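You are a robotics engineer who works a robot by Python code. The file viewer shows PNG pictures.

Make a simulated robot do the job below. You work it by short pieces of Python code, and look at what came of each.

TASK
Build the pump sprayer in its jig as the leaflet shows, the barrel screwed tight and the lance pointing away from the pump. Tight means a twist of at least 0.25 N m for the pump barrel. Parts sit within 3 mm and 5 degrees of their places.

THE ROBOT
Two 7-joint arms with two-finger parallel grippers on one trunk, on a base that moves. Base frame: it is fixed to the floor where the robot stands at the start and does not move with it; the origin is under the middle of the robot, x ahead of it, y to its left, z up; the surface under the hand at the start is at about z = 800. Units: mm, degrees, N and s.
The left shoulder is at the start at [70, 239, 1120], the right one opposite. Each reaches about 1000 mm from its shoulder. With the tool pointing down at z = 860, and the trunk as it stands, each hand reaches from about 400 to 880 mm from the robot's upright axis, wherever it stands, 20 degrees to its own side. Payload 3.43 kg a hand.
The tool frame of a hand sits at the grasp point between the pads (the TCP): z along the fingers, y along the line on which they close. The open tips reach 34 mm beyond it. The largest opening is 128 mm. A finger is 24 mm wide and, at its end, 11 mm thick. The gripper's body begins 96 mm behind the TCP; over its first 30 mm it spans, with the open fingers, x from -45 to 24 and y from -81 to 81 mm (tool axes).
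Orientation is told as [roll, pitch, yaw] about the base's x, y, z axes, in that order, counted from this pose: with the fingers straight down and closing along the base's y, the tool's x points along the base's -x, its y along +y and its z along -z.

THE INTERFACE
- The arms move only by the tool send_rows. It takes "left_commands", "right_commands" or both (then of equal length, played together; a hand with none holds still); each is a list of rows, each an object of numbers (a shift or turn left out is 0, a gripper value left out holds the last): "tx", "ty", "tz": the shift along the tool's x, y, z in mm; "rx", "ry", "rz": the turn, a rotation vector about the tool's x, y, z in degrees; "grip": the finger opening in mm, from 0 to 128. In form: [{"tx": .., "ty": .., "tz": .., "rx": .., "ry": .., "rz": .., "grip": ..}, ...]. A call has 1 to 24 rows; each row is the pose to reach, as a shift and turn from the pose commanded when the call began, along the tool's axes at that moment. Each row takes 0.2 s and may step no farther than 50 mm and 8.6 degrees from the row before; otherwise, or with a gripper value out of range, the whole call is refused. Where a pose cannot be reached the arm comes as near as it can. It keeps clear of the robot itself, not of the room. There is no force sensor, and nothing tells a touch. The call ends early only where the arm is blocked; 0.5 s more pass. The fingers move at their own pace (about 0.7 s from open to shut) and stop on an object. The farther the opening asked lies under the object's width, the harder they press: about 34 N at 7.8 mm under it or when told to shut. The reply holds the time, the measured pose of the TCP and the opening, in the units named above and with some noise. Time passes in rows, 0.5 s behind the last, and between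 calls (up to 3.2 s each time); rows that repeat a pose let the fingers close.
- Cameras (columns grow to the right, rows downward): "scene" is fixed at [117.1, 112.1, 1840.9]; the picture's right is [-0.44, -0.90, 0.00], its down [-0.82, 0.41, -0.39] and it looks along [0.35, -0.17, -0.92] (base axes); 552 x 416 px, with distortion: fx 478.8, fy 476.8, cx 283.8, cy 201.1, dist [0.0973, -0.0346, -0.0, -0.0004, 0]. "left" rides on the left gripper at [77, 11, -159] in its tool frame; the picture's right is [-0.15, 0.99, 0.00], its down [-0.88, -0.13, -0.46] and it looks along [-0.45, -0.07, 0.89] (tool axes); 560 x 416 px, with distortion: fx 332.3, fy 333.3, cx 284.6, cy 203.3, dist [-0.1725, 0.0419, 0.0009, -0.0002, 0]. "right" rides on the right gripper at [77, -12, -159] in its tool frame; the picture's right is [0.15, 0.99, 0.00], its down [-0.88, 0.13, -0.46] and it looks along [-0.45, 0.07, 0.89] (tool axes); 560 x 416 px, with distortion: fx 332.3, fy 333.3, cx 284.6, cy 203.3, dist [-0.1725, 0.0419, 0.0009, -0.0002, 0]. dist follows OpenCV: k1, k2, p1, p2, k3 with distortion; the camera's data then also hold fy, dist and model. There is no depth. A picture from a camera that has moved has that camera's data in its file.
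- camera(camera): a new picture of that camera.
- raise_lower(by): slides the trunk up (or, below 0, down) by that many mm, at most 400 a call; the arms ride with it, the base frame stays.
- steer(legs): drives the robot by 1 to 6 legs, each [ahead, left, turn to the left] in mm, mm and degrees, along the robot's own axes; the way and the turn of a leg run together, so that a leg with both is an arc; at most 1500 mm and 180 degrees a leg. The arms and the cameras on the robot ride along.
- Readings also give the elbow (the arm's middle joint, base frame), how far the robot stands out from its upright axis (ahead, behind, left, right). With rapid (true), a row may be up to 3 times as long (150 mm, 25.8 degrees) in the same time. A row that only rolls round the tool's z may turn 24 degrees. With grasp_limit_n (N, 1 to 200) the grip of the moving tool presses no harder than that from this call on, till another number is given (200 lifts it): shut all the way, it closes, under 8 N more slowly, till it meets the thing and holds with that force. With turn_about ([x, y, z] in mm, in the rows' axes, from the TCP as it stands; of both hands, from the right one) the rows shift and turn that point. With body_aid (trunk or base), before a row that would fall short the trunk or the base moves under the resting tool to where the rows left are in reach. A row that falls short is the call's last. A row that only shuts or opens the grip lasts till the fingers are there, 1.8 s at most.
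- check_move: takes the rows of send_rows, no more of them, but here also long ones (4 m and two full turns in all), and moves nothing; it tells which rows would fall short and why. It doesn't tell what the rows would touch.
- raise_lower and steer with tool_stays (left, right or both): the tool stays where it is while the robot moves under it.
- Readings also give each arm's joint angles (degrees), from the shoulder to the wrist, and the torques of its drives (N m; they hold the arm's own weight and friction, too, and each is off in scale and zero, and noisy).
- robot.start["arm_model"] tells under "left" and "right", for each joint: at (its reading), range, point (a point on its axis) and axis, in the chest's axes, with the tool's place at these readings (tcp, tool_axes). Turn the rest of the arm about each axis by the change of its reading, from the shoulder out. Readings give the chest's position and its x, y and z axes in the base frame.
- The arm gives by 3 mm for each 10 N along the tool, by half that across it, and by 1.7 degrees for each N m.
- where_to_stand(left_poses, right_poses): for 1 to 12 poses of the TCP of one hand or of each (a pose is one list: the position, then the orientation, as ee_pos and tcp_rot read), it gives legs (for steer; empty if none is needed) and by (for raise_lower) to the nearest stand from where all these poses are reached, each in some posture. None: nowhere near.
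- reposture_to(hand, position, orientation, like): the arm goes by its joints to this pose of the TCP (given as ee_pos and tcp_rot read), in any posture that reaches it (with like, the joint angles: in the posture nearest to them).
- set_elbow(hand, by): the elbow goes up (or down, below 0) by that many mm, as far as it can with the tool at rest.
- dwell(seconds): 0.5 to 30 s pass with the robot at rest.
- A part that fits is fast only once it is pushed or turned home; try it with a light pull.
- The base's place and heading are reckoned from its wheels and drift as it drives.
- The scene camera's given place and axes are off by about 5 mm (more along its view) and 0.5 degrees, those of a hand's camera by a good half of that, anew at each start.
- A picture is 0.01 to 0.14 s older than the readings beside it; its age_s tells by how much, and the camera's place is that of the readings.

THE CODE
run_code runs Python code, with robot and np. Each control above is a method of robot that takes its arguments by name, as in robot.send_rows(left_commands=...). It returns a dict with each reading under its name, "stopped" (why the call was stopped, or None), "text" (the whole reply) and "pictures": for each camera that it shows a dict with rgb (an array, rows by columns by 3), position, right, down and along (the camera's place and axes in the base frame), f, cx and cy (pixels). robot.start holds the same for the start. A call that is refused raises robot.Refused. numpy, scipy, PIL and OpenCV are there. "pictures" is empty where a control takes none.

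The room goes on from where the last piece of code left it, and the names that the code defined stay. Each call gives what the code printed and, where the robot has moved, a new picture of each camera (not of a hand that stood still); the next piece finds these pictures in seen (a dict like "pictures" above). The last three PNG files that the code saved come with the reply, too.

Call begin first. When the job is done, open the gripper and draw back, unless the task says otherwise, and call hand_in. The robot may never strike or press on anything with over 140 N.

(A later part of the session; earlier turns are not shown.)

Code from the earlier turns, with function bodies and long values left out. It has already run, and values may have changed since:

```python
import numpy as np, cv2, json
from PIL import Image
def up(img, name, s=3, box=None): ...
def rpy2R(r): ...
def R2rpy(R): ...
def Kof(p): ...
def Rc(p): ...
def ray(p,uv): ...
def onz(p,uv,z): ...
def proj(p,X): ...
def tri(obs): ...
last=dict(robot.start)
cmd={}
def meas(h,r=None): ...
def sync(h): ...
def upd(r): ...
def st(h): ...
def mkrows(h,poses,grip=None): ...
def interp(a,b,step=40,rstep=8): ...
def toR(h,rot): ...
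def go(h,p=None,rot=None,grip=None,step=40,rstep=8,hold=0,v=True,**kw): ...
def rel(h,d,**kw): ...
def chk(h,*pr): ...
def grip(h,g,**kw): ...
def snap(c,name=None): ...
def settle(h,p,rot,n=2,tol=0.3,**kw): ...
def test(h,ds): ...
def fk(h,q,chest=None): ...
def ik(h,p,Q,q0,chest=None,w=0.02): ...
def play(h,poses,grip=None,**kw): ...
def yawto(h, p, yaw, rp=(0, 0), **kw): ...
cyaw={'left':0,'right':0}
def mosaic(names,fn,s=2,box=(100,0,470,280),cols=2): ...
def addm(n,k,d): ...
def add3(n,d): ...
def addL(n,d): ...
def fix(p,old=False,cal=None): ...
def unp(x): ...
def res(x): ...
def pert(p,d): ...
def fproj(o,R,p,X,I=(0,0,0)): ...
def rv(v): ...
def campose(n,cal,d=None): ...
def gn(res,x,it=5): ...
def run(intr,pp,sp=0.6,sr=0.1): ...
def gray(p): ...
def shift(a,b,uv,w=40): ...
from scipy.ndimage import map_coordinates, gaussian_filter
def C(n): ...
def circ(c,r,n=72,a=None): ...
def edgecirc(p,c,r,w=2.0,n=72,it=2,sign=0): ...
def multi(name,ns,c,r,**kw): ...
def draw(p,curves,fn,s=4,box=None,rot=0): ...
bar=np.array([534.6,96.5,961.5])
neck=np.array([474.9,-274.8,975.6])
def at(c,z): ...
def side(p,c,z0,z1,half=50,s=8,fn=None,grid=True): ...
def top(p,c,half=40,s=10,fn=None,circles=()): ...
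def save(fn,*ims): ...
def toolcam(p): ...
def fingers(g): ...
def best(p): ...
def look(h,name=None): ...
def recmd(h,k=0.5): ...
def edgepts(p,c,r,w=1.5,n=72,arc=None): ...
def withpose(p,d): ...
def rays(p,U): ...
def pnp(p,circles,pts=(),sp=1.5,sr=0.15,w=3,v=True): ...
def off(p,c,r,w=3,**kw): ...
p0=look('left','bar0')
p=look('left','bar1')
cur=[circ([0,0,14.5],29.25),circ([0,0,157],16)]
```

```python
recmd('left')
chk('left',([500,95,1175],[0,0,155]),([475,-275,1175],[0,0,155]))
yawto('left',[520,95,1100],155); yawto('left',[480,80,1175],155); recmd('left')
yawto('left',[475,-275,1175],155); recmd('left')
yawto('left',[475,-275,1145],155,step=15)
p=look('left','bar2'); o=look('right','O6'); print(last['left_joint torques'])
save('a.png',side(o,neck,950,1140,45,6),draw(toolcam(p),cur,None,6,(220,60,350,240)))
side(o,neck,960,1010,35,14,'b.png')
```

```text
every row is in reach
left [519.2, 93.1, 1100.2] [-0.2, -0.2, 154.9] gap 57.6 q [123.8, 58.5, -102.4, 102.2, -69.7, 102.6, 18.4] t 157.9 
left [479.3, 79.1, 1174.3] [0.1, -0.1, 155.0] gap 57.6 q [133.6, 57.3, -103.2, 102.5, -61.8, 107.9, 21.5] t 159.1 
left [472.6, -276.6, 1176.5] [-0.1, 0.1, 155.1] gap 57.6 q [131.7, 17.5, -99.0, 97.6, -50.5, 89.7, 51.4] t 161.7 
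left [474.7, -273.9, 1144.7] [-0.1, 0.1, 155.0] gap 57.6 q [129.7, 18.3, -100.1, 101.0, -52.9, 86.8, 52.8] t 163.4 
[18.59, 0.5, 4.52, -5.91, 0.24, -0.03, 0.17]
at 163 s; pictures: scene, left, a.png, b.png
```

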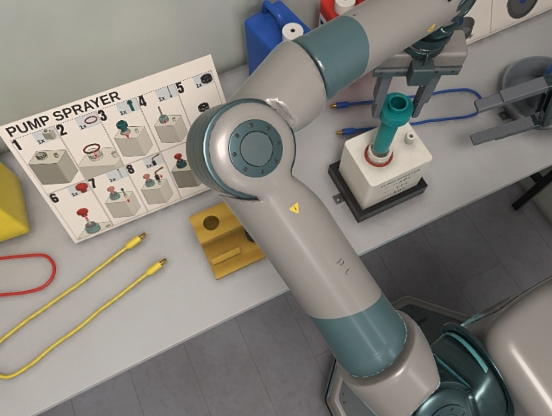

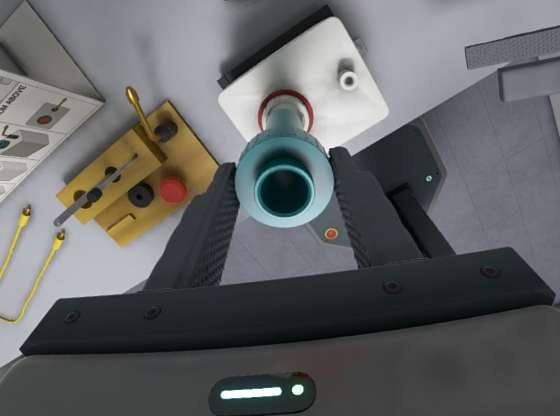

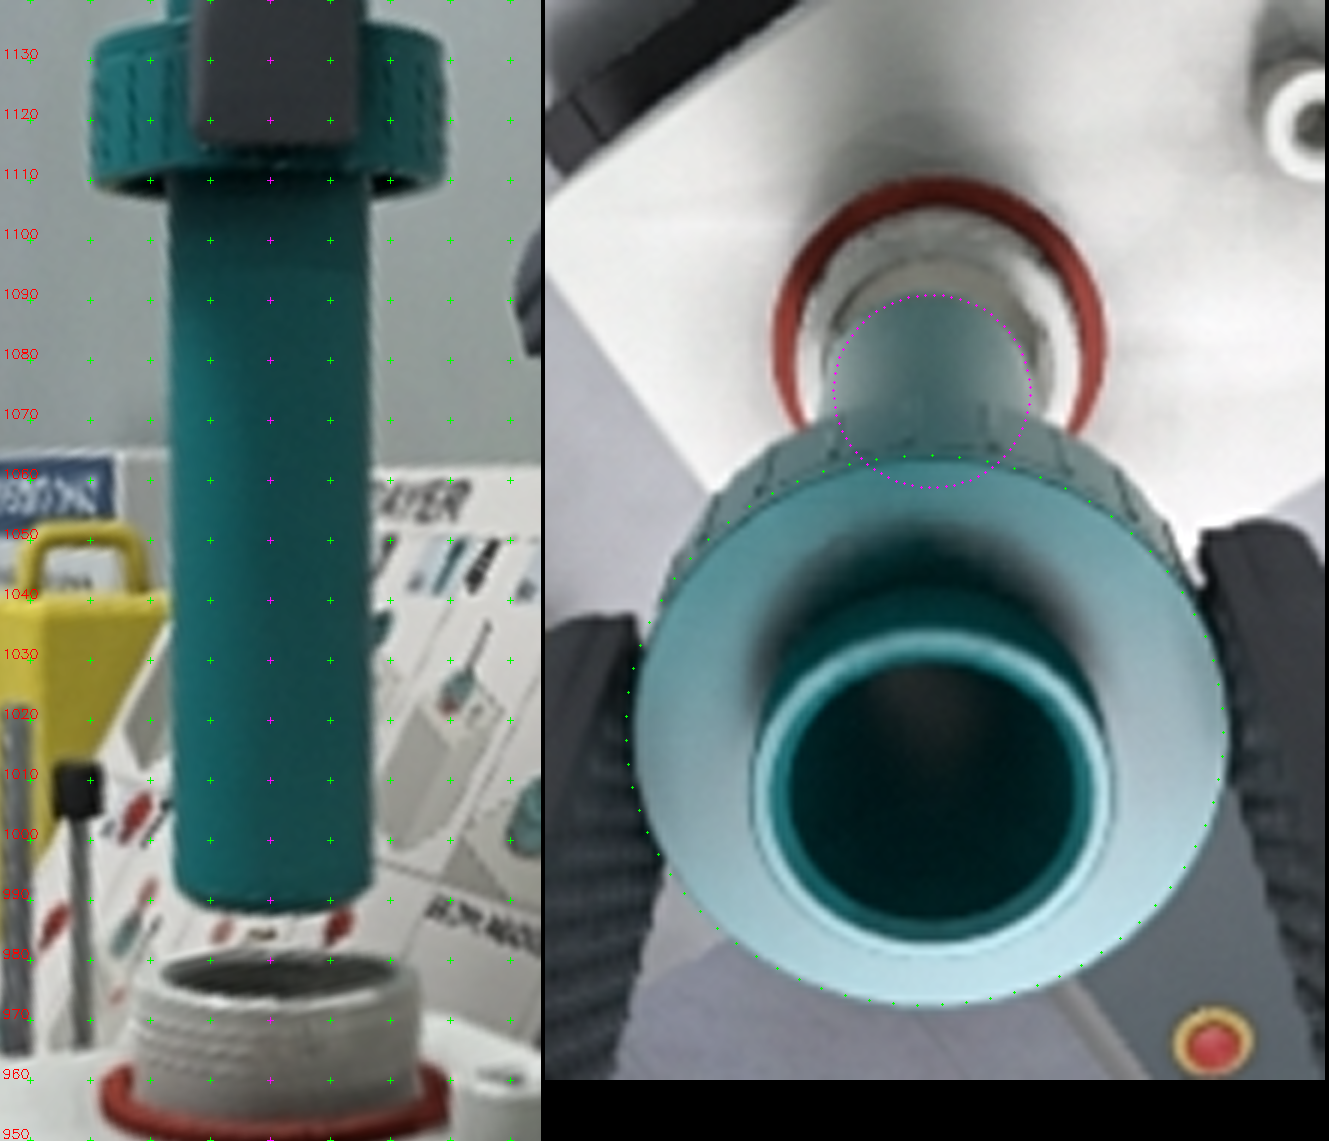

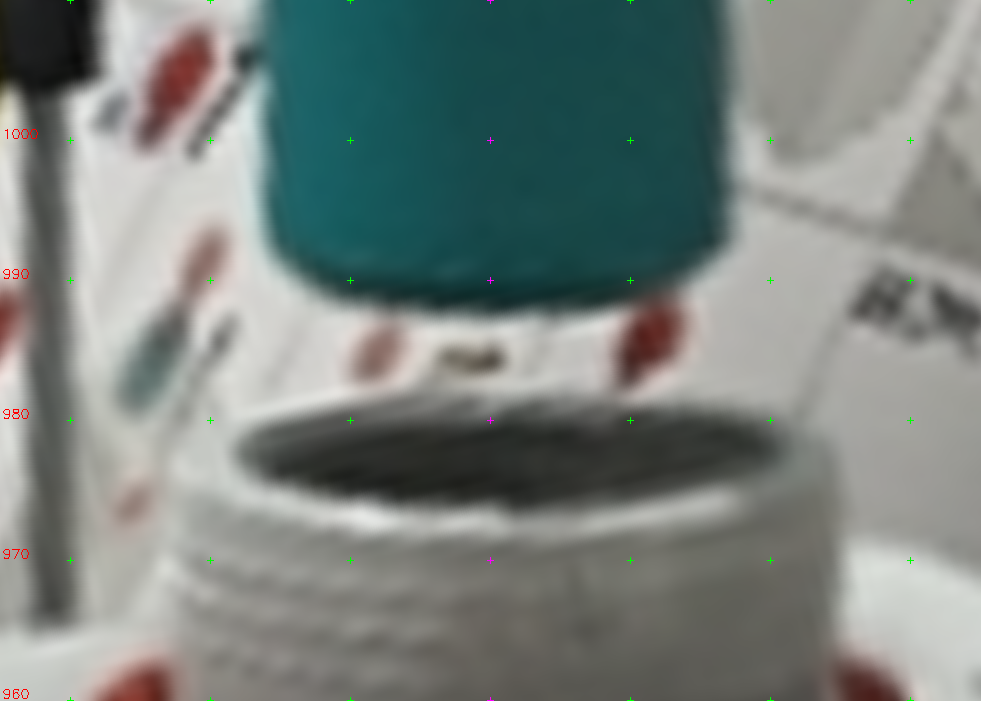

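```python
def tq(h='left'): return np.array(last[h+'_joint torques'])
def wrench(h='left',t0=None):
    p,Q,pts,axs=fk(h,last[h+'_joint angles']); J=np.array([np.r_[np.cross(a,(p-x)/1000),a] for x,a in zip(pts,axs)])
    return np.linalg.lstsq(J,-(tq(h)-t0),rcond=None)[0]
def down(dz,step,h='left',d=(0,0)):
    rel(h,[d[0],d[1],-dz],step=step,v=False); m=np.array(last[h+'_ee_pos']); print('cmd',cmd[h][0],'meas-cmd',m-cmd[h][0],'rot',last[h+'_tcp_rot'],'gap',last[h+'_finger_gap'],'tq',tq(h))
down(6,6,d=(0.3,-0.9)); down(10,3); down(14,4)
p=look('left'); o=look('right')
save('a.png',side(o,neck,950,1140,45,6),draw(toolcam(p),cur,None,6,(220,60,350,240)))
```

```text
cmd [ 475.3 -275.9 1139. ] meas-cmd [ 0.1  0.4 -0.3] rot [-0.2, 0.1, 155.0] gap 57.6 tq [18.76 -0.06  4.33 -5.78  0.23 -0.18  0.2 ]
cmd [ 475.3 -275.9 1129. ] meas-cmd [ 0.3  2.  -0.9] rot [0.1, 0.0, 155.0] gap 57.6 tq [18.8   0.14  4.2  -5.66 -0.13  0.05  0.19]
cmd [ 475.3 -275.9 1115. ] meas-cmd [ 2.3  1.7 -0.5] rot [-0.1, 0.1, 155.1] gap 57.6 tq [19.23 -0.53  5.01 -5.77  0.18  0.04  0.2 ]
at 167 s; pictures: scene, left, a.png
```

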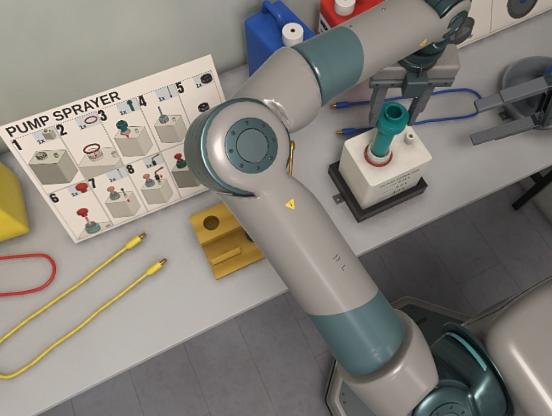

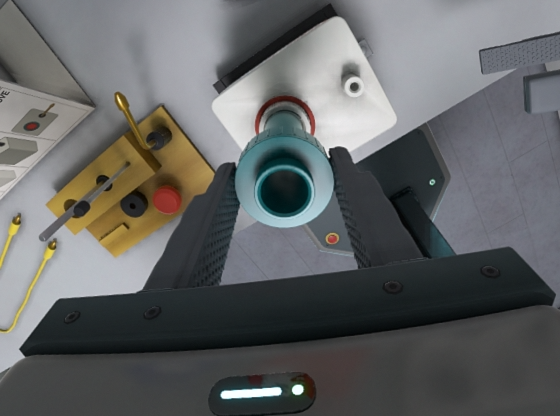

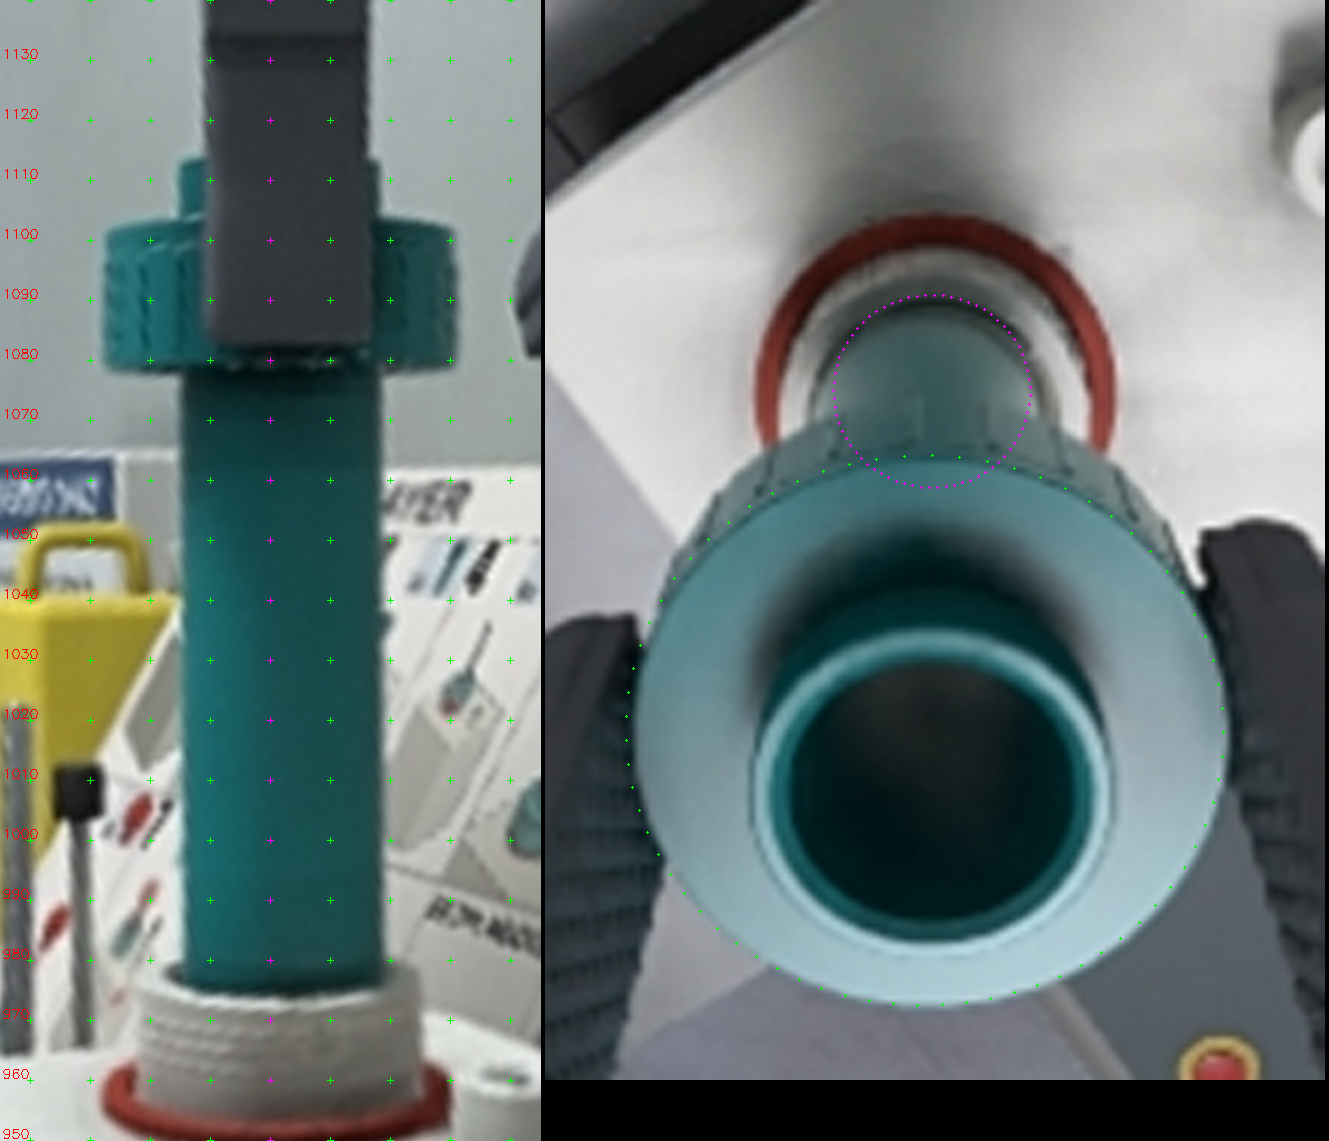

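```python
down(45,8,d=(-0.6,0.2)); down(52,8)
p=look('left'); o=look('right')
save('a.png',side(o,neck,940,1030,45,10),draw(toolcam(p),cur,None,5,(200,60,370,240)))
```

```text
cmd [ 474.7 -275.7 1070. ] meas-cmd [0.2 0.  0.8] rot [-0.2, 0.1, 155.0] gap 57.6 tq [19.67  0.21  5.15 -5.63  0.2  -0.15  0.23]
cmd [ 474.7 -275.7 1018. ] meas-cmd [-0.5  1.5 -0.9] rot [-0.2, 0.0, 155.0] gap 57.6 tq [19.74 -1.04  5.05 -5.24  0.16 -0.17  0.23]
at 170 s; pictures: scene, left, a.png
```

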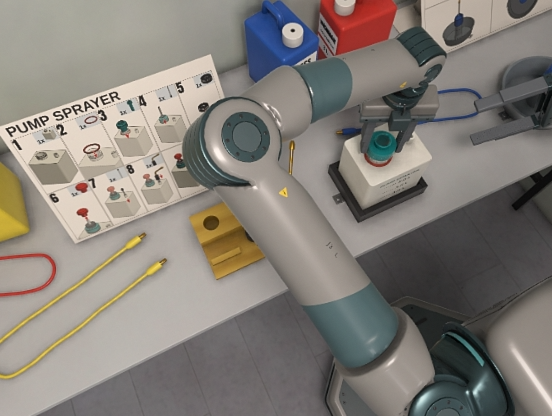

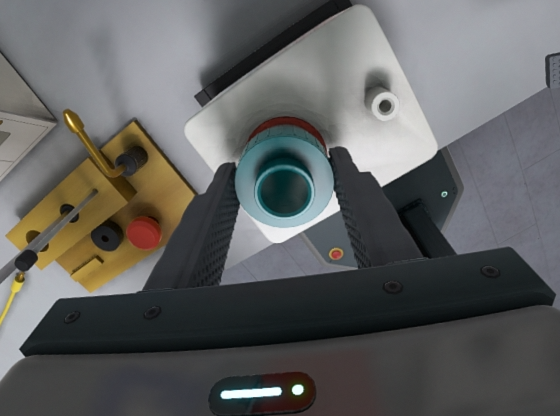

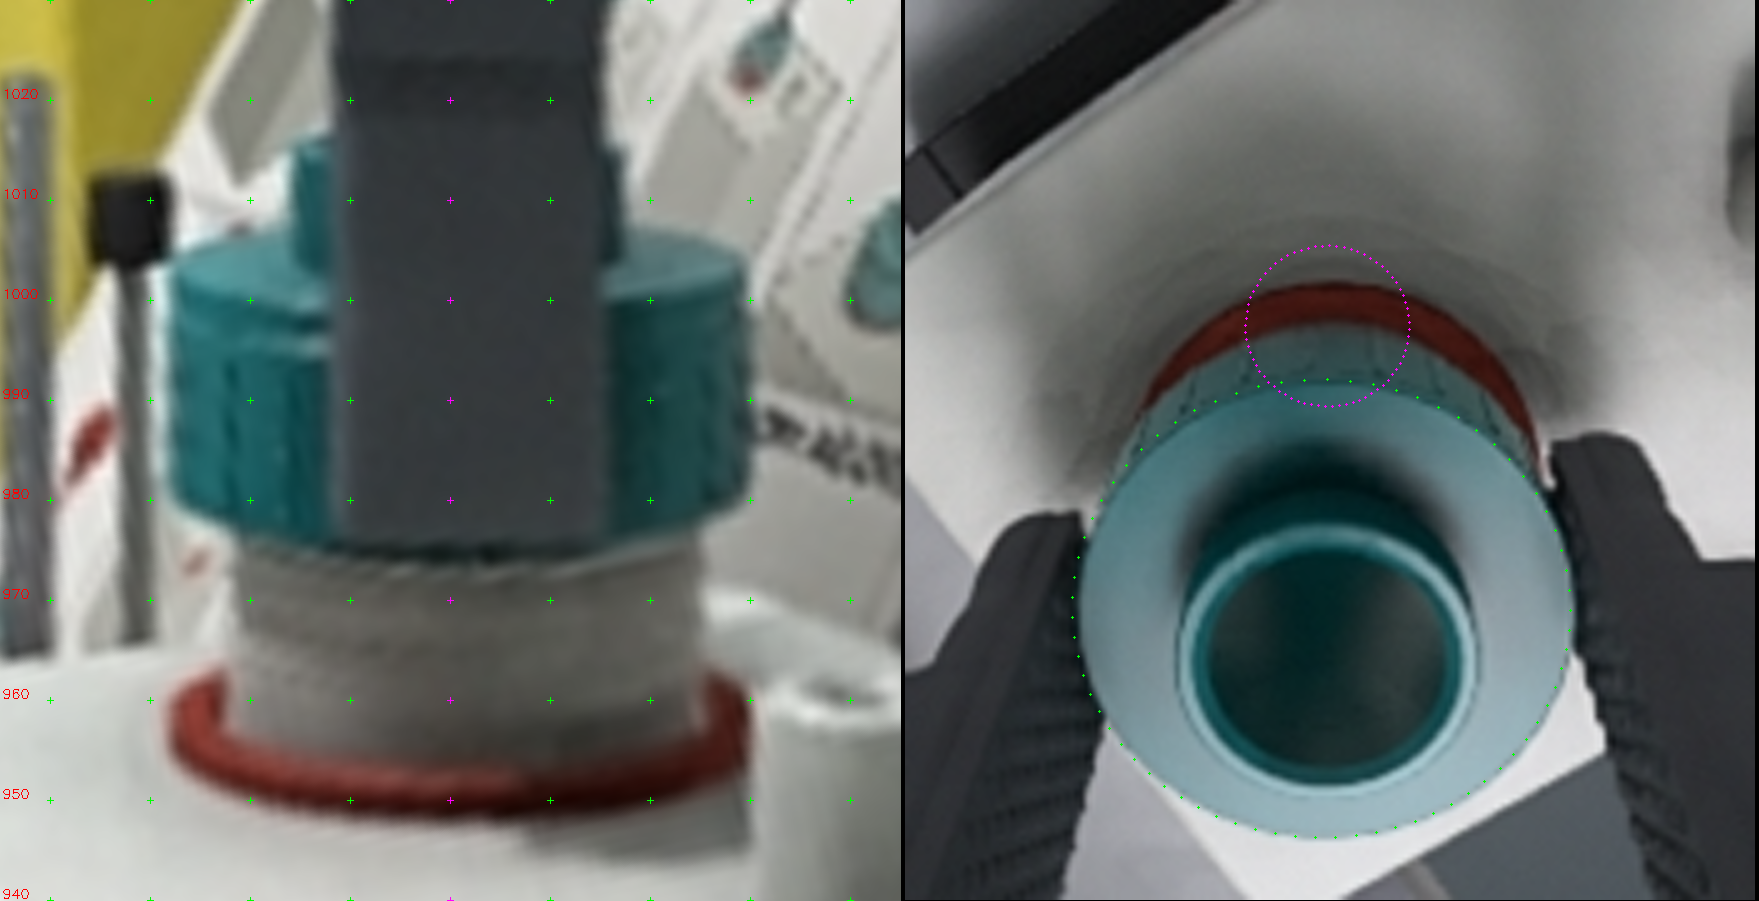

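```python
def fz(t0,h='left'):
    p,Q,pts,axs=fk(h,last[h+'_joint angles']); J=np.array([np.cross(a,(p-x)/1000) for x,a in zip(pts,axs)])
    return np.linalg.lstsq(J,-(tq(h)-t0),rcond=None)[0]
def collar_z(o):
    # height of the collar's top face from the observer: left and right silhouette corners
    return None
t0=tq(); ims=[]
for i in range(6):
    down(3,3,d=(0,-0.4 if i==0 else 0)); f=fz(t0); print('   F',f)
    ims.append(side(look('right'),neck,945,1020,35,6))
    if f[2]>6: break
save('a.png',*ims[-4:])
```

```text
cmd [ 474.7 -276.1 1015. ] meas-cmd [1.5 1.7 0.2] rot [-0.2, 0.1, 155.0] gap 57.6 tq [20.16 -0.38  5.19 -4.5   0.16 -0.14  0.23]
   F [ 1.41 -1.61 -1.39]
cmd [ 474.7 -276.1 1012. ] meas-cmd [ 2.4  2.1 -0.6] rot [-0.1, 0.1, 155.0] gap 57.6 tq [20.33  0.42  4.84 -4.72  0.19 -0.08  0.09]
   F [ 0.75 -3.   -1.78]
cmd [ 474.7 -276.1 1009. ] meas-cmd [ 1.5  1.3 -0.7] rot [-0.1, 0.1, 155.0] gap 57.6 tq [20.04 -0.56  4.14 -4.18  0.24 -0.16  0.09]
   F [ 1.51 -2.41 -0.19]
cmd [ 474.7 -276.1 1006. ] meas-cmd [ 0.5  1.6 -1.2] rot [0.1, 0.0, 155.0] gap 57.6 tq [20.24 -0.64  4.92 -4.56  0.15  0.54  0.21]
   F [ 1.58 -2.27 -1.4 ]
cmd [ 474.7 -276.1 1003. ] meas-cmd [0.1 1.4 1.8] rot [0.0, 0.1, 155.0] gap 57.6 tq [17.7  -2.02  3.64 -2.55  0.5   0.1   0.07]
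   F [ 4.27 -1.24  4.14]
cmd [ 474.7 -276.1 1000. ] meas-cmd [0.6 1.4 4.6] rot [0.1, 0.1, 155.1] gap 57.6 tq [15.25 -3.15  2.75 -2.15  0.48 -0.74  0.23]
   F [3.6  1.52 9.8 ]
at 173 s; pictures: scene, left, a.png
```

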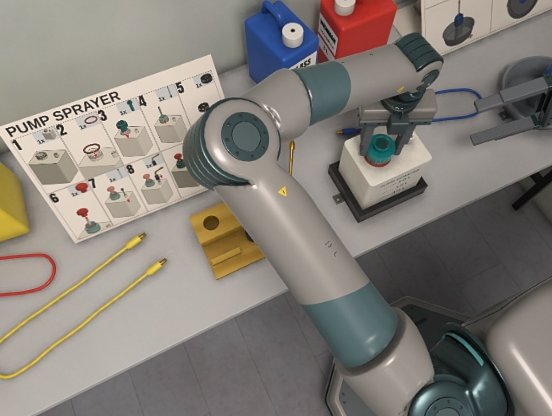

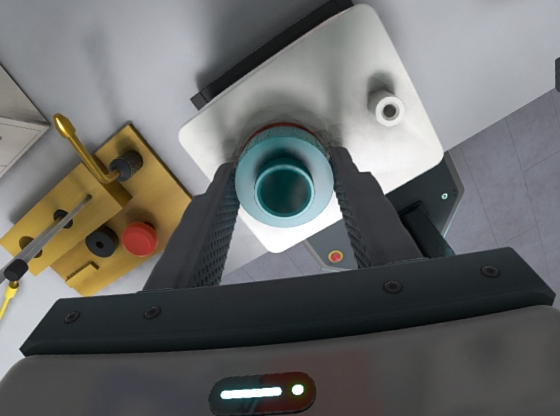

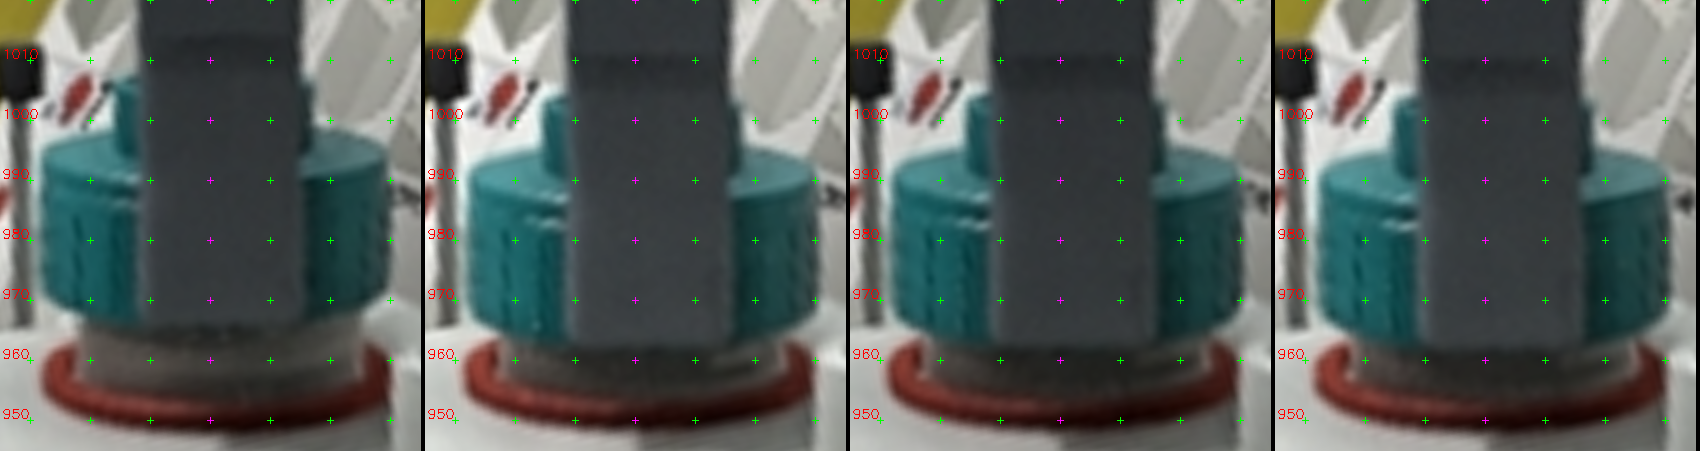

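```python
def turn(dy,dz,rstep=8):
    yawto('left',cmd['left'][0]+[0,0,-dz],cyaw['left']+dy,v=False,rstep=rstep)
    m=np.array(last['left_ee_pos']); ye=(last['left_tcp_rot'][2]-cyaw['left']+180)%360-180
    print('yaw',cyaw['left'],'err %.1f'%ye,'z cmd %.1f'%cmd['left'][0][2],'meas',m,'gap',last['left_finger_gap'],'t7',tq()[6],'q7',last['left_joint angles'][6],'F',fz(t0))
    return ye
rel('left',[0,0,1.5],v=False)
ims=[]
for i in range(5):
    ye=turn(-43,0.35); ims.append(side(look('right'),neck,945,1010,35,5))
    if abs(ye)>1: break
save('a.png',*ims)
```

```text
yaw 112 err 0.0 z cmd 1001.1 meas [ 477.1 -273.9 1004.5] gap 57.6 t7 0.03 q7 19.1 F [ 4.92 -1.63  5.39]
yaw 69 err 0.3 z cmd 1000.8 meas [ 477.2 -274.  1004.1] gap 57.6 t7 0.18 q7 -22.0 F [ 4.72 -0.2   3.76]
yaw 26 err 0.2 z cmd 1000.4 meas [ 476.  -274.6 1004.9] gap 57.6 t7 0.07 q7 -63.7 F [ 2.43 -2.77  3.65]
yaw -17 err 0.4 z cmd 1000.1 meas [ 476.  -274.6 1004.5] gap 57.6 t7 0.09 q7 -105.5 F [ 5.65 -0.31  3.49]
yaw -60 err 0.0 z cmd 999.7 meas [ 476.3 -275.7 1003.3] gap 57.6 t7 0.2 q7 -148.2 F [6.58 0.1  2.24]
at 182 s; pictures: scene, left, a.png
```

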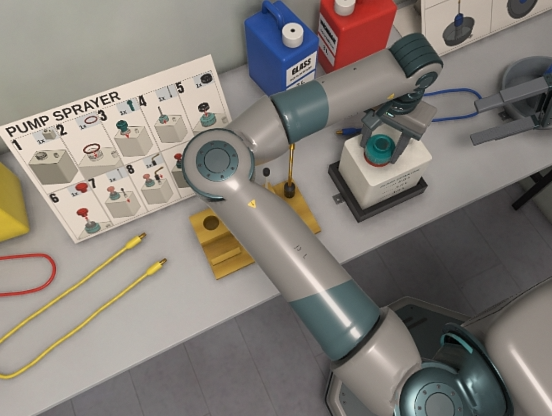

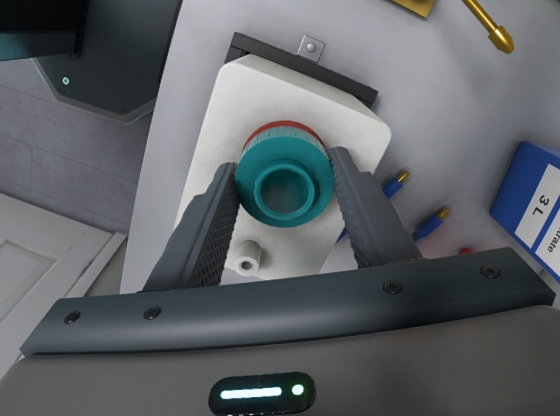

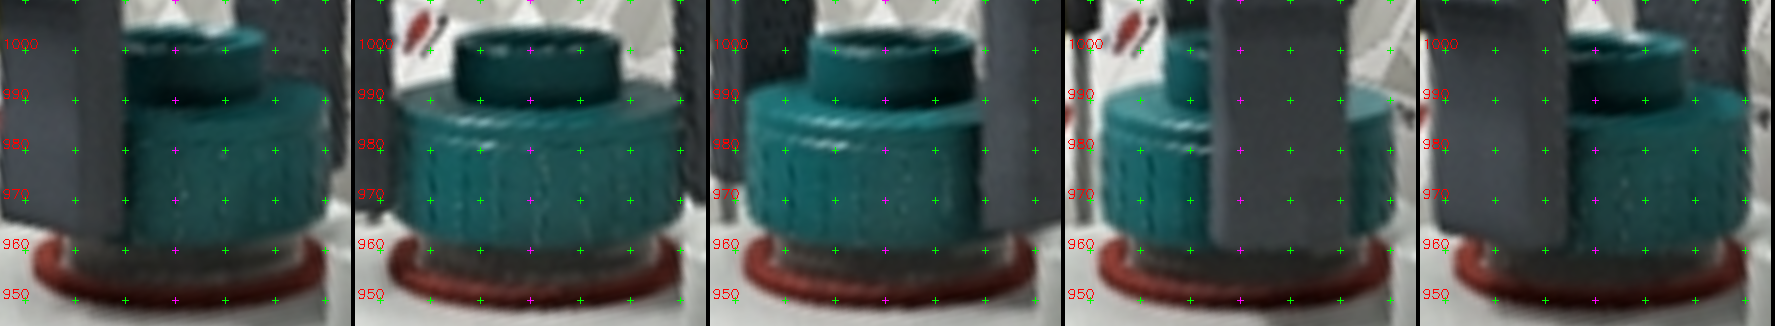

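```python
def regrip(z,yaw=240,F=25):
    go('left',[*cmd['left'][0][:2],z],v=False)
    grip('left',72)
    yawto('left',None,yaw,rstep=20)
    p=look('left'); d=off(p,at(neck,p['T'][0][2]-14.5),29.25,w=2.5)
    if np.linalg.norm(d[:2])>0.8: rel('left',[d[0]*.7,d[1]*.7,0])
    print('free tq',tq())
    grip('left',0,grasp_limit_n=F); return p
regrip(1003.5); t0=tq(); rel('left',[0,0,-2.5],v=False)
ims=[]
for i in range(6):
    ye=turn(-50,0.42); ims.append(side(look('right'),neck,945,1010,35,4))
    if abs(ye)>1 or abs(tq()[6]-0.15)>0.3: break
save('a.png',*ims)
```

```text
left [475.8, -275.8, 1003.9] [0.0, 0.2, -60.0] gap 71.7 q [102.3, 19.7, -85.2, 111.1, -76.0, 94.1, -148.2] t 183.0 
left [476.3, -274.8, 1001.9] [0.1, 0.1, -119.9] gap 71.7 q [131.4, 12.8, -121.8, 111.3, -55.2, 60.9, 137.1] t 186.6 
target-TCP [ -0.21  -0.83 -14.5 ] D 58.71 q 0.94 TCP [ 475.71 -274.66 1002.54]
left [476.2, -275.1, 1002.0] [0.0, 0.2, -120.2] gap 71.7 q [131.4, 12.8, -121.8, 111.3, -55.3, 61.0, 136.9] t 187.1 
free tq [18.98  0.03  4.66 -6.11  0.37  0.05  0.15]
left [476.8, -275.5, 1003.2] [-0.1, 0.2, -120.2] gap 57.7 q [131.3, 12.8, -121.7, 111.2, -55.1, 61.1, 136.9] t 187.9 
yaw 190 err 0.0 z cmd 1000.6 meas [ 476.4 -275.2 1002.7] gap 57.5 t7 0.12 q7 92.7 F [1.5  1.27 2.79]
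yaw 140 err 0.0 z cmd 1000.2 meas [ 475.2 -274.1 1002.9] gap 57.5 t7 0.12 q7 46.0 F [2.33 3.53 1.31]
yaw 90 err 0.1 z cmd 999.7 meas [ 475.5 -274.1 1002.4] gap 57.5 t7 0.09 q7 -1.8 F [ 6.12  4.   -0.04]
yaw 40 err 0.1 z cmd 999.3 meas [ 476.7 -275.9 1001.7] gap 57.5 t7 0.05 q7 -49.9 F [7.43 5.42 0.71]
yaw -10 err 0.3 z cmd 998.9 meas [ 476.4 -276.2 1001.3] gap 57.5 t7 0.12 q7 -98.4 F [ 9.51  0.9  -1.27]
yaw -60 err -0.2 z cmd 998.5 meas [ 474.5 -275.3  999.9] gap 57.5 t7 0.16 q7 -147.9 F [ 7.77  1.2  -2.57]
at 200 s; pictures: scene, left, a.png
```

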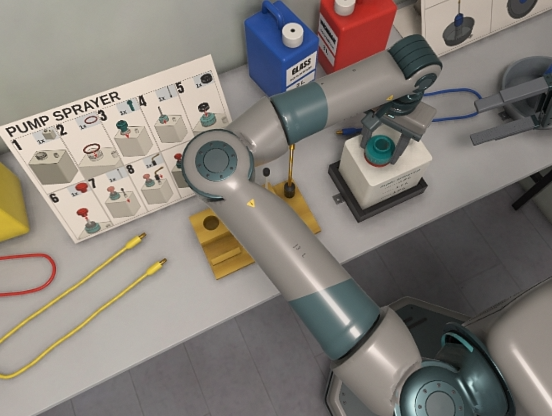

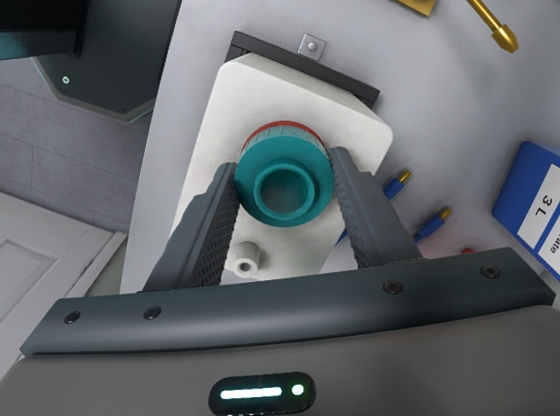

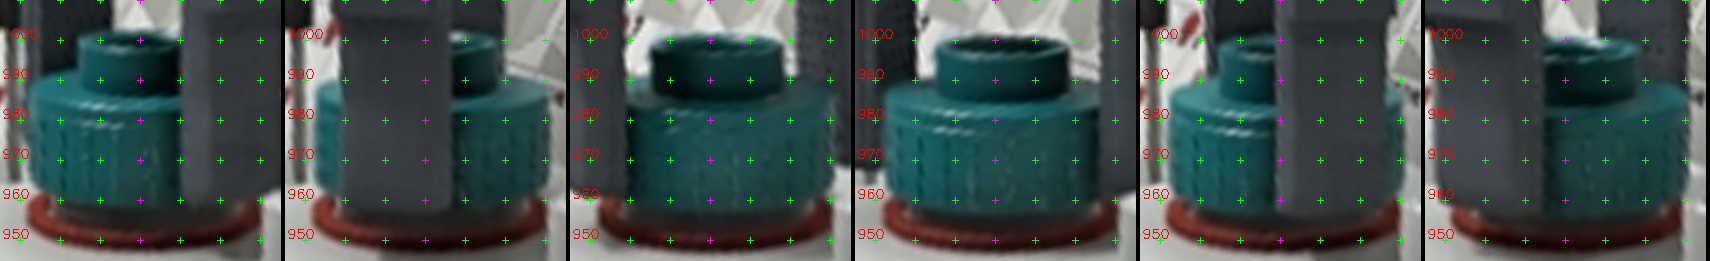

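```python
regrip(1001,F=14); t0=tq(); rel('left',[0,0,-1.5],v=False)
ims=[]
for i in range(15):
    ye=turn(-20,0.17,rstep=7)
    if i%3==2: ims.append(side(look('right'),neck,945,1010,35,5))
    if abs(ye)>0.8 or abs(tq()[6]-0.13)>0.22: break
ims.append(side(look('right'),neck,945,1010,35,5))
save('a.png',*ims[-5:])
```

```text
left [476.5, -276.2, 1001.3] [-0.3, 0.1, -60.2] gap 71.2 q [101.9, 19.8, -85.5, 111.3, -76.4, 93.6, -148.3] t 201.2 
left [475.3, -274.9, 1000.7] [-0.1, 0.2, -120.2] gap 71.2 q [130.9, 12.9, -121.5, 111.5, -55.9, 61.0, 137.7] t 204.8 
target-TCP [ -0.49  -1.35 -14.5 ] D 58.71 q 0.96 TCP [ 475.56 -275.47  999.89]
left [475.8, -276.1, 1000.0] [-0.2, 0.2, -120.2] gap 71.2 q [130.8, 12.8, -121.4, 111.4, -55.9, 61.1, 137.6] t 205.3 
free tq [19.1  -0.19  3.83 -5.83  0.34  0.01  0.11]
left [475.4, -275.9, 1000.3] [-0.2, 0.1, -120.2] gap 57.9 q [130.8, 12.9, -121.3, 111.4, -55.7, 61.2, 137.5] t 206.5 
yaw 220 err 0.2 z cmd 999.3 meas [ 475.5 -277.4 1000.9] gap 57.8 t7 0.13 q7 120.2 F [ 0.02 -0.96  2.22]
yaw 200 err 0.0 z cmd 999.2 meas [ 475.4 -277.4 1000.7] gap 57.8 t7 0.18 q7 102.1 F [1.72 1.88 1.55]
yaw 180 err 0.3 z cmd 999.0 meas [ 475.3 -277.3 1000.6] gap 57.8 t7 0.16 q7 83.7 F [2.38 2.53 0.8 ]
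yaw 160 err 0.3 z cmd 998.8 meas [ 475.4 -277.9 1001.7] gap 57.8 t7 0.06 q7 65.5 F [3.48 1.54 0.41]
yaw 140 err 0.3 z cmd 998.7 meas [ 475.6 -277.8 1001.6] gap 57.8 t7 0.1 q7 46.2 F [2.   3.18 0.94]
yaw 120 err 0.0 z cmd 998.5 meas [ 476.5 -276.   999.6] gap 57.8 t7 0.12 q7 27.0 F [ 2.89  1.59 -0.18]
yaw 100 err 0.2 z cmd 998.3 meas [ 476.1 -275.9  999.3] gap 57.8 t7 0.03 q7 8.4 F [ 5.1  2.4 -1.2]
yaw 80 err 0.1 z cmd 998.1 meas [ 474.5 -275.   999.5] gap 57.8 t7 0.2 q7 -11.2 F [ 5.02  2.71 -0.57]
yaw 60 err 0.0 z cmd 998.0 meas [ 474.5 -275.1  999.3] gap 57.8 t7 0.08 q7 -30.4 F [ 5.22  1.27 -0.94]
yaw 40 err 0.0 z cmd 997.8 meas [ 474.7 -275.1  999.2] gap 57.8 t7 0.15 q7 -49.7 F [ 5.71  1.84 -1.69]
yaw 20 err -0.2 z cmd 997.6 meas [ 474.7 -275.3  999. ] gap 57.8 t7 0.08 q7 -69.4 F [ 6.79  0.57 -2.14]
yaw 0 err 0.2 z cmd 997.5 meas [ 475.2 -275.8  998.6] gap 57.8 t7 0.2 q7 -88.6 F [10.59 -1.66 -3.26]
yaw -20 err -0.1 z cmd 997.3 meas [ 475.3 -276.   998.5] gap 57.8 t7 0.19 q7 -108.5 F [ 7.76  0.58 -2.59]
yaw -40 err 0.3 z cmd 997.1 meas [ 475.3 -276.1  998.3] gap 57.8 t7 0.13 q7 -127.8 F [ 8.37  0.59 -2.25]
yaw -60 err 0.2 z cmd 997.0 meas [ 475.2 -276.2  998.1] gap 57.8 t7 0.05 q7 -147.4 F [ 8.68  0.86 -2.62]
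at 223 s; pictures: scene, a.png
```

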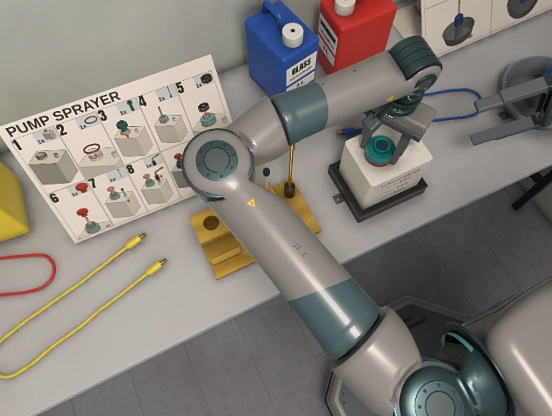

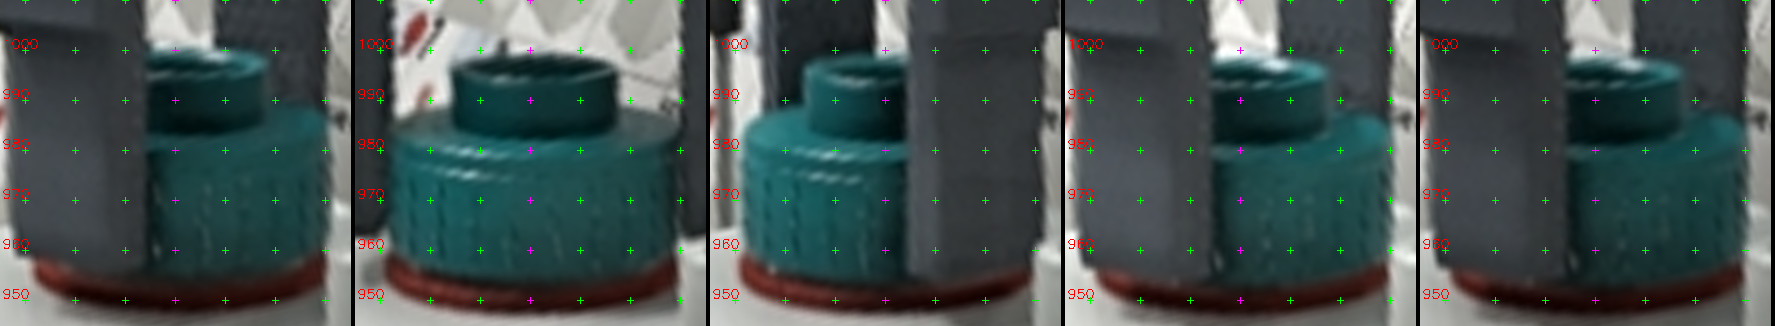

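```python
def unroll(p,z0=17,z1=34,r=29.3):
    tc=toolcam(p); a=np.radians(np.arange(-70,70,0.2)); z=np.arange(z0,z1,0.2)
    X=np.stack([r*np.cos(a)[None]+0*z[:,None],r*np.sin(a)[None]+0*z[:,None]+0.4,z[:,None]+0*a[None]],-1)
    uv=fproj(tc['position'],Rc(tc),tc,X.reshape(-1,3)).reshape(len(z),len(a),2).astype(np.float32)
    g=cv2.remap(p['rgb'],uv[...,0],uv[...,1],cv2.INTER_CUBIC).astype(float).sum(-1); g=g-gaussian_filter(g,(0,15))
    return np.repeat(np.clip(128+g*4,0,255).astype(np.uint8)[...,None],3,-1)
regrip(998.8,F=14); t0=tq(); rel('left',[0,0,-1],v=False)
un=[unroll(snap('left'))]
for i in range(24):
    ye=turn(-12,0.1,rstep=6); un.append(unroll(snap('left')))
    if abs(ye)>0.8 or abs(tq()[6]-0.13)>0.22: break
Image.fromarray(np.vstack(un[-10:])).save('a.png')
side(look('right'),neck,940,1010,50,10,'b.png')
```

```text
left [477.3, -277.3, 998.1] [-0.1, 0.0, -60.0] gap 71.8 q [100.9, 19.6, -85.2, 111.6, -77.4, 93.8, -147.6] t 224.6 
left [476.8, -277.2, 998.8] [-0.2, 0.1, -119.8] gap 71.8 q [130.1, 13.2, -120.8, 111.4, -56.5, 61.6, 138.3] t 228.2 
target-TCP [  0.05  -0.55 -14.5 ] D 58.41 q 0.96 TCP [ 475.79 -276.95  998.58]
free tq [20.14  0.04  4.   -5.68  0.38  0.09  0.17]
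left [476.3, -276.7, 997.6] [0.1, 0.1, -120.0] gap 57.7 q [130.2, 13.2, -120.7, 111.8, -56.8, 61.4, 138.4] t 229.4 
yaw 228 err 0.1 z cmd 997.7 meas [ 476.4 -276.8  997.5] gap 57.7 t7 0.13 q7 127.7 F [0.05 3.99 1.63]
yaw 216 err 0.1 z cmd 997.6 meas [ 476.4 -276.8  997.4] gap 57.7 t7 0.06 q7 117.2 F [-0.17  3.76  3.47]
yaw 204 err 0.2 z cmd 997.5 meas [ 476.3 -276.7  997.3] gap 57.7 t7 0.13 q7 106.3 F [0.98 3.87 2.05]
yaw 192 err 0.1 z cmd 997.4 meas [ 476.3 -276.5  997.2] gap 57.7 t7 0.17 q7 95.4 F [0.45 3.57 1.01]
yaw 180 err 0.0 z cmd 997.3 meas [ 476.8 -276.5  997.2] gap 57.7 t7 0.2 q7 84.0 F [0.74 3.91 0.98]
yaw 168 err -0.1 z cmd 997.2 meas [ 475.3 -275.1  998.7] gap 57.7 t7 0.09 q7 72.8 F [1.82 5.32 1.69]
yaw 156 err 0.1 z cmd 997.1 meas [ 475.4 -275.   998.6] gap 57.7 t7 0.16 q7 61.7 F [1.37 4.38 2.33]
yaw 144 err 0.2 z cmd 997.0 meas [ 475.3 -275.   998.5] gap 57.7 t7 0.12 q7 50.5 F [3.17 6.26 1.71]
yaw 132 err -0.1 z cmd 996.9 meas [ 475.3 -275.1  998.5] gap 57.7 t7 0.08 q7 38.9 F [ 2.52  4.01 -0.42]
yaw 120 err 0.2 z cmd 996.8 meas [ 475.4 -275.1  998.4] gap 57.7 t7 0.23 q7 27.3 F [ 3.55  4.85 -1.23]
yaw 108 err -0.1 z cmd 996.7 meas [ 475.3 -275.4  998.4] gap 57.7 t7 0.08 q7 15.7 F [ 2.59  5.02 -0.92]
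yaw 96 err 0.0 z cmd 996.6 meas [ 474.8 -274.7  996.5] gap 57.7 t7 0.07 q7 4.4 F [3.21 5.45 0.66]
yaw 84 err -0.2 z cmd 996.5 meas [ 474.9 -274.8  996.5] gap 57.7 t7 0.08 q7 -7.6 F [ 4.02  4.29 -1.2 ]
yaw 72 err 0.0 z cmd 996.4 meas [ 476.2 -276.4  996.6] gap 57.7 t7 0.13 q7 -18.7 F [ 5.85  7.2  -0.72]
yaw 60 err -0.1 z cmd 996.3 meas [ 476.3 -276.4  996.4] gap 57.7 t7 0.02 q7 -30.4 F [ 4.38  4.22 -1.47]
yaw 48 err -0.1 z cmd 996.2 meas [ 476.4 -276.1  996.1] gap 57.7 t7 0.05 q7 -42.3 F [ 5.42  4.86 -1.98]
yaw 36 err -0.2 z cmd 996.1 meas [ 476.1 -276.3  995.7] gap 57.7 t7 0.04 q7 -53.9 F [ 4.37  3.92 -2.48]
yaw 24 err 0.2 z cmd 996.0 meas [ 475.9 -276.3  995.6] gap 57.7 t7 0.07 q7 -65.1 F [ 7.51  2.09 -2.52]
yaw 12 err 0.2 z cmd 995.9 meas [ 475.9 -276.4  995.5] gap 57.7 t7 0.01 q7 -76.9 F [ 6.32  4.59 -1.45]
yaw 0 err 0.2 z cmd 995.8 meas [ 475.6 -276.1  995.4] gap 57.7 t7 0.09 q7 -88.5 F [ 6.64  1.29 -2.5 ]
yaw -12 err 0.4 z cmd 995.7 meas [ 476.1 -276.   995.3] gap 57.7 t7 -0.04 q7 -100.1 F [ 5.6   1.76 -2.23]
yaw -24 err 0.5 z cmd 995.6 meas [ 476.1 -276.1  995.2] gap 57.7 t7 -0.19 q7 -111.8 F [10.28  1.53 -3.46]
at 248 s; pictures: scene, left, a.png, b.png
```

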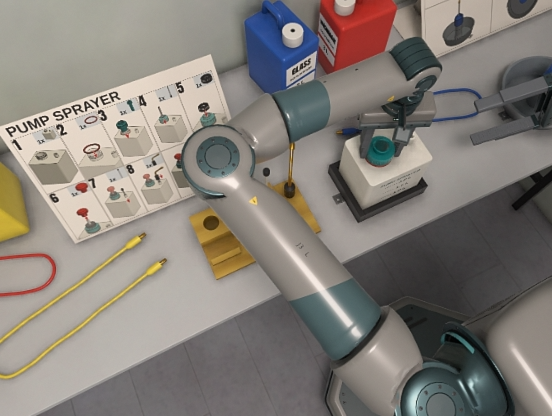

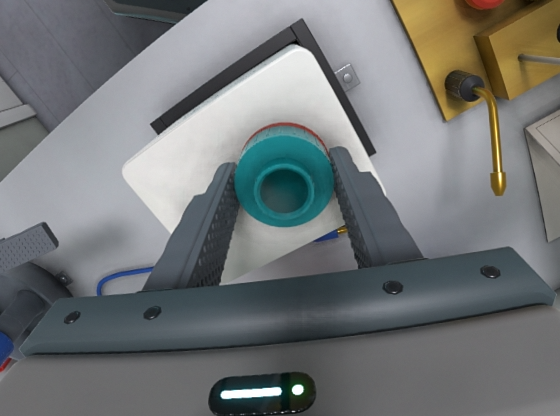

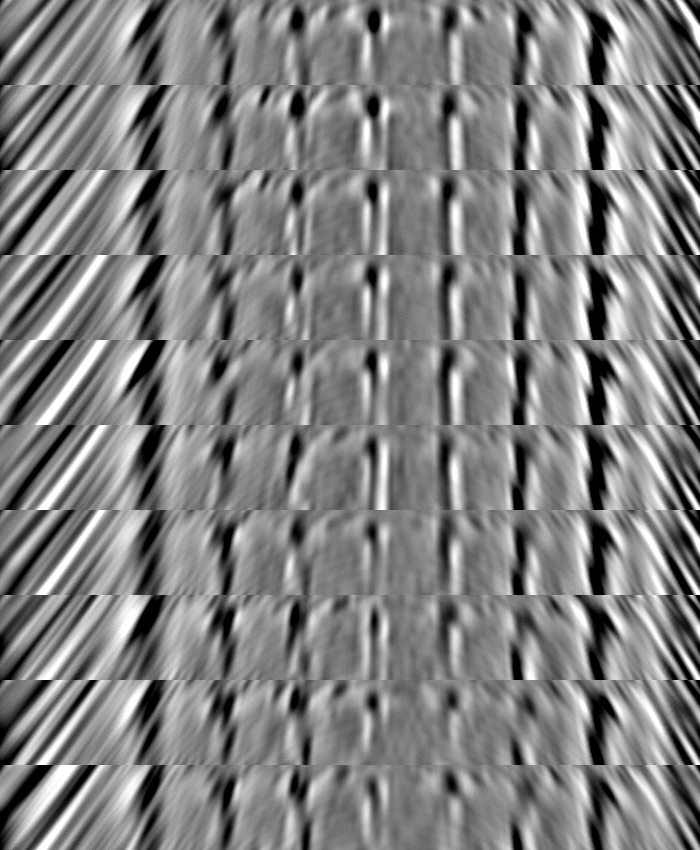

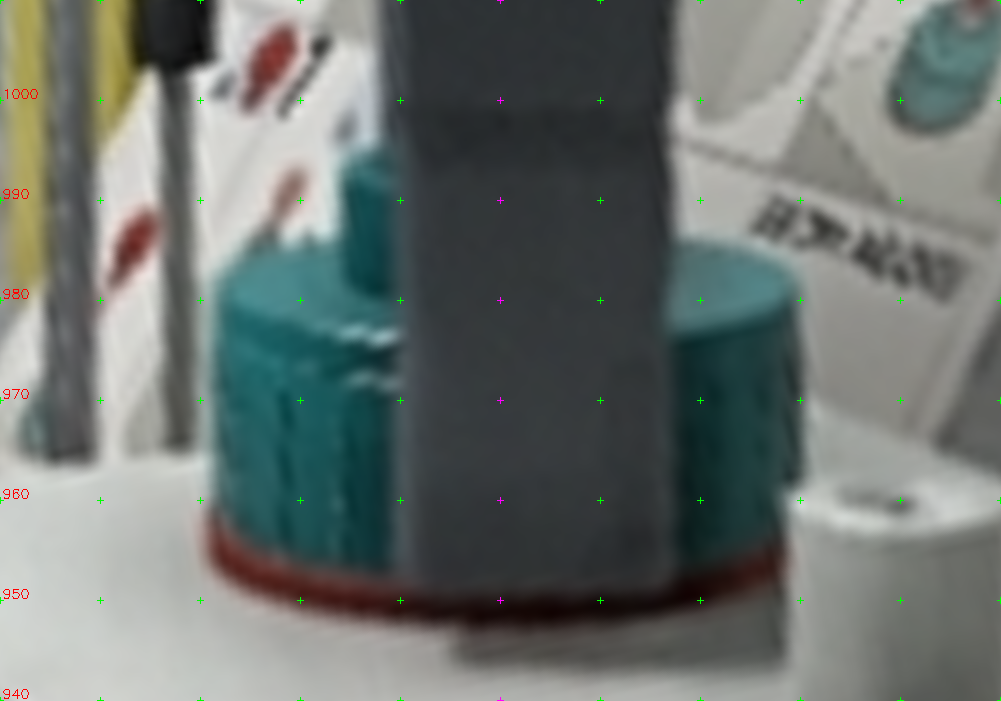

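```python
def avg7(n=5):
    T=[];Y=[]
    for i in range(n):
        upd(robot.dwell(seconds=0.5)); T.append(tq()[6]); Y.append(last['left_tcp_rot'][2])
    return np.mean(T),(np.mean(Y)-cyaw['left']+180)%360-180
print('now',avg7())
un=[unroll(snap('left'))]
for i in range(5):
    turn(-5,0.03,rstep=2.5); t,y=avg7(4); print('   avg',round(t,3),round(y,2)); un.append(unroll(snap('left')))
    if 0.14-t>0.55: break
Image.fromarray(np.vstack(un)).save('a.png')
```

```text
now (np.float64(0.003999999999999999), np.float64(0.060000000000002274))
yaw -29 err 0.9 z cmd 995.6 meas [ 476.2 -276.1  995.2] gap 57.7 t7 -0.28 q7 -116.2 F [ 8.38  3.84 -3.88]
   avg -0.105 0.57
yaw -34 err 0.9 z cmd 995.5 meas [ 476.8 -277.   996.4] gap 58.4 t7 -0.25 q7 -121.4 F [ 7.73  3.86 -3.91]
   avg -0.112 0.53
yaw -39 err 0.7 z cmd 995.5 meas [ 476.4 -276.8  996.3] gap 58.2 t7 -0.12 q7 -126.2 F [ 7.39  2.81 -5.39]
   avg -0.04 0.38
yaw -44 err 0.3 z cmd 995.5 meas [ 476.6 -277.2  996.4] gap 57.7 t7 -0.13 q7 -131.6 F [ 9.53  2.42 -3.96]
   avg -0.027 0.05
yaw -49 err 0.3 z cmd 995.4 meas [ 475.9 -276.8  995.4] gap 56.5 t7 0.1 q7 -136.5 F [ 7.67  1.8  -4.32]
   avg 0.07 0.3
at 265 s; pictures: scene, left, a.png
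```

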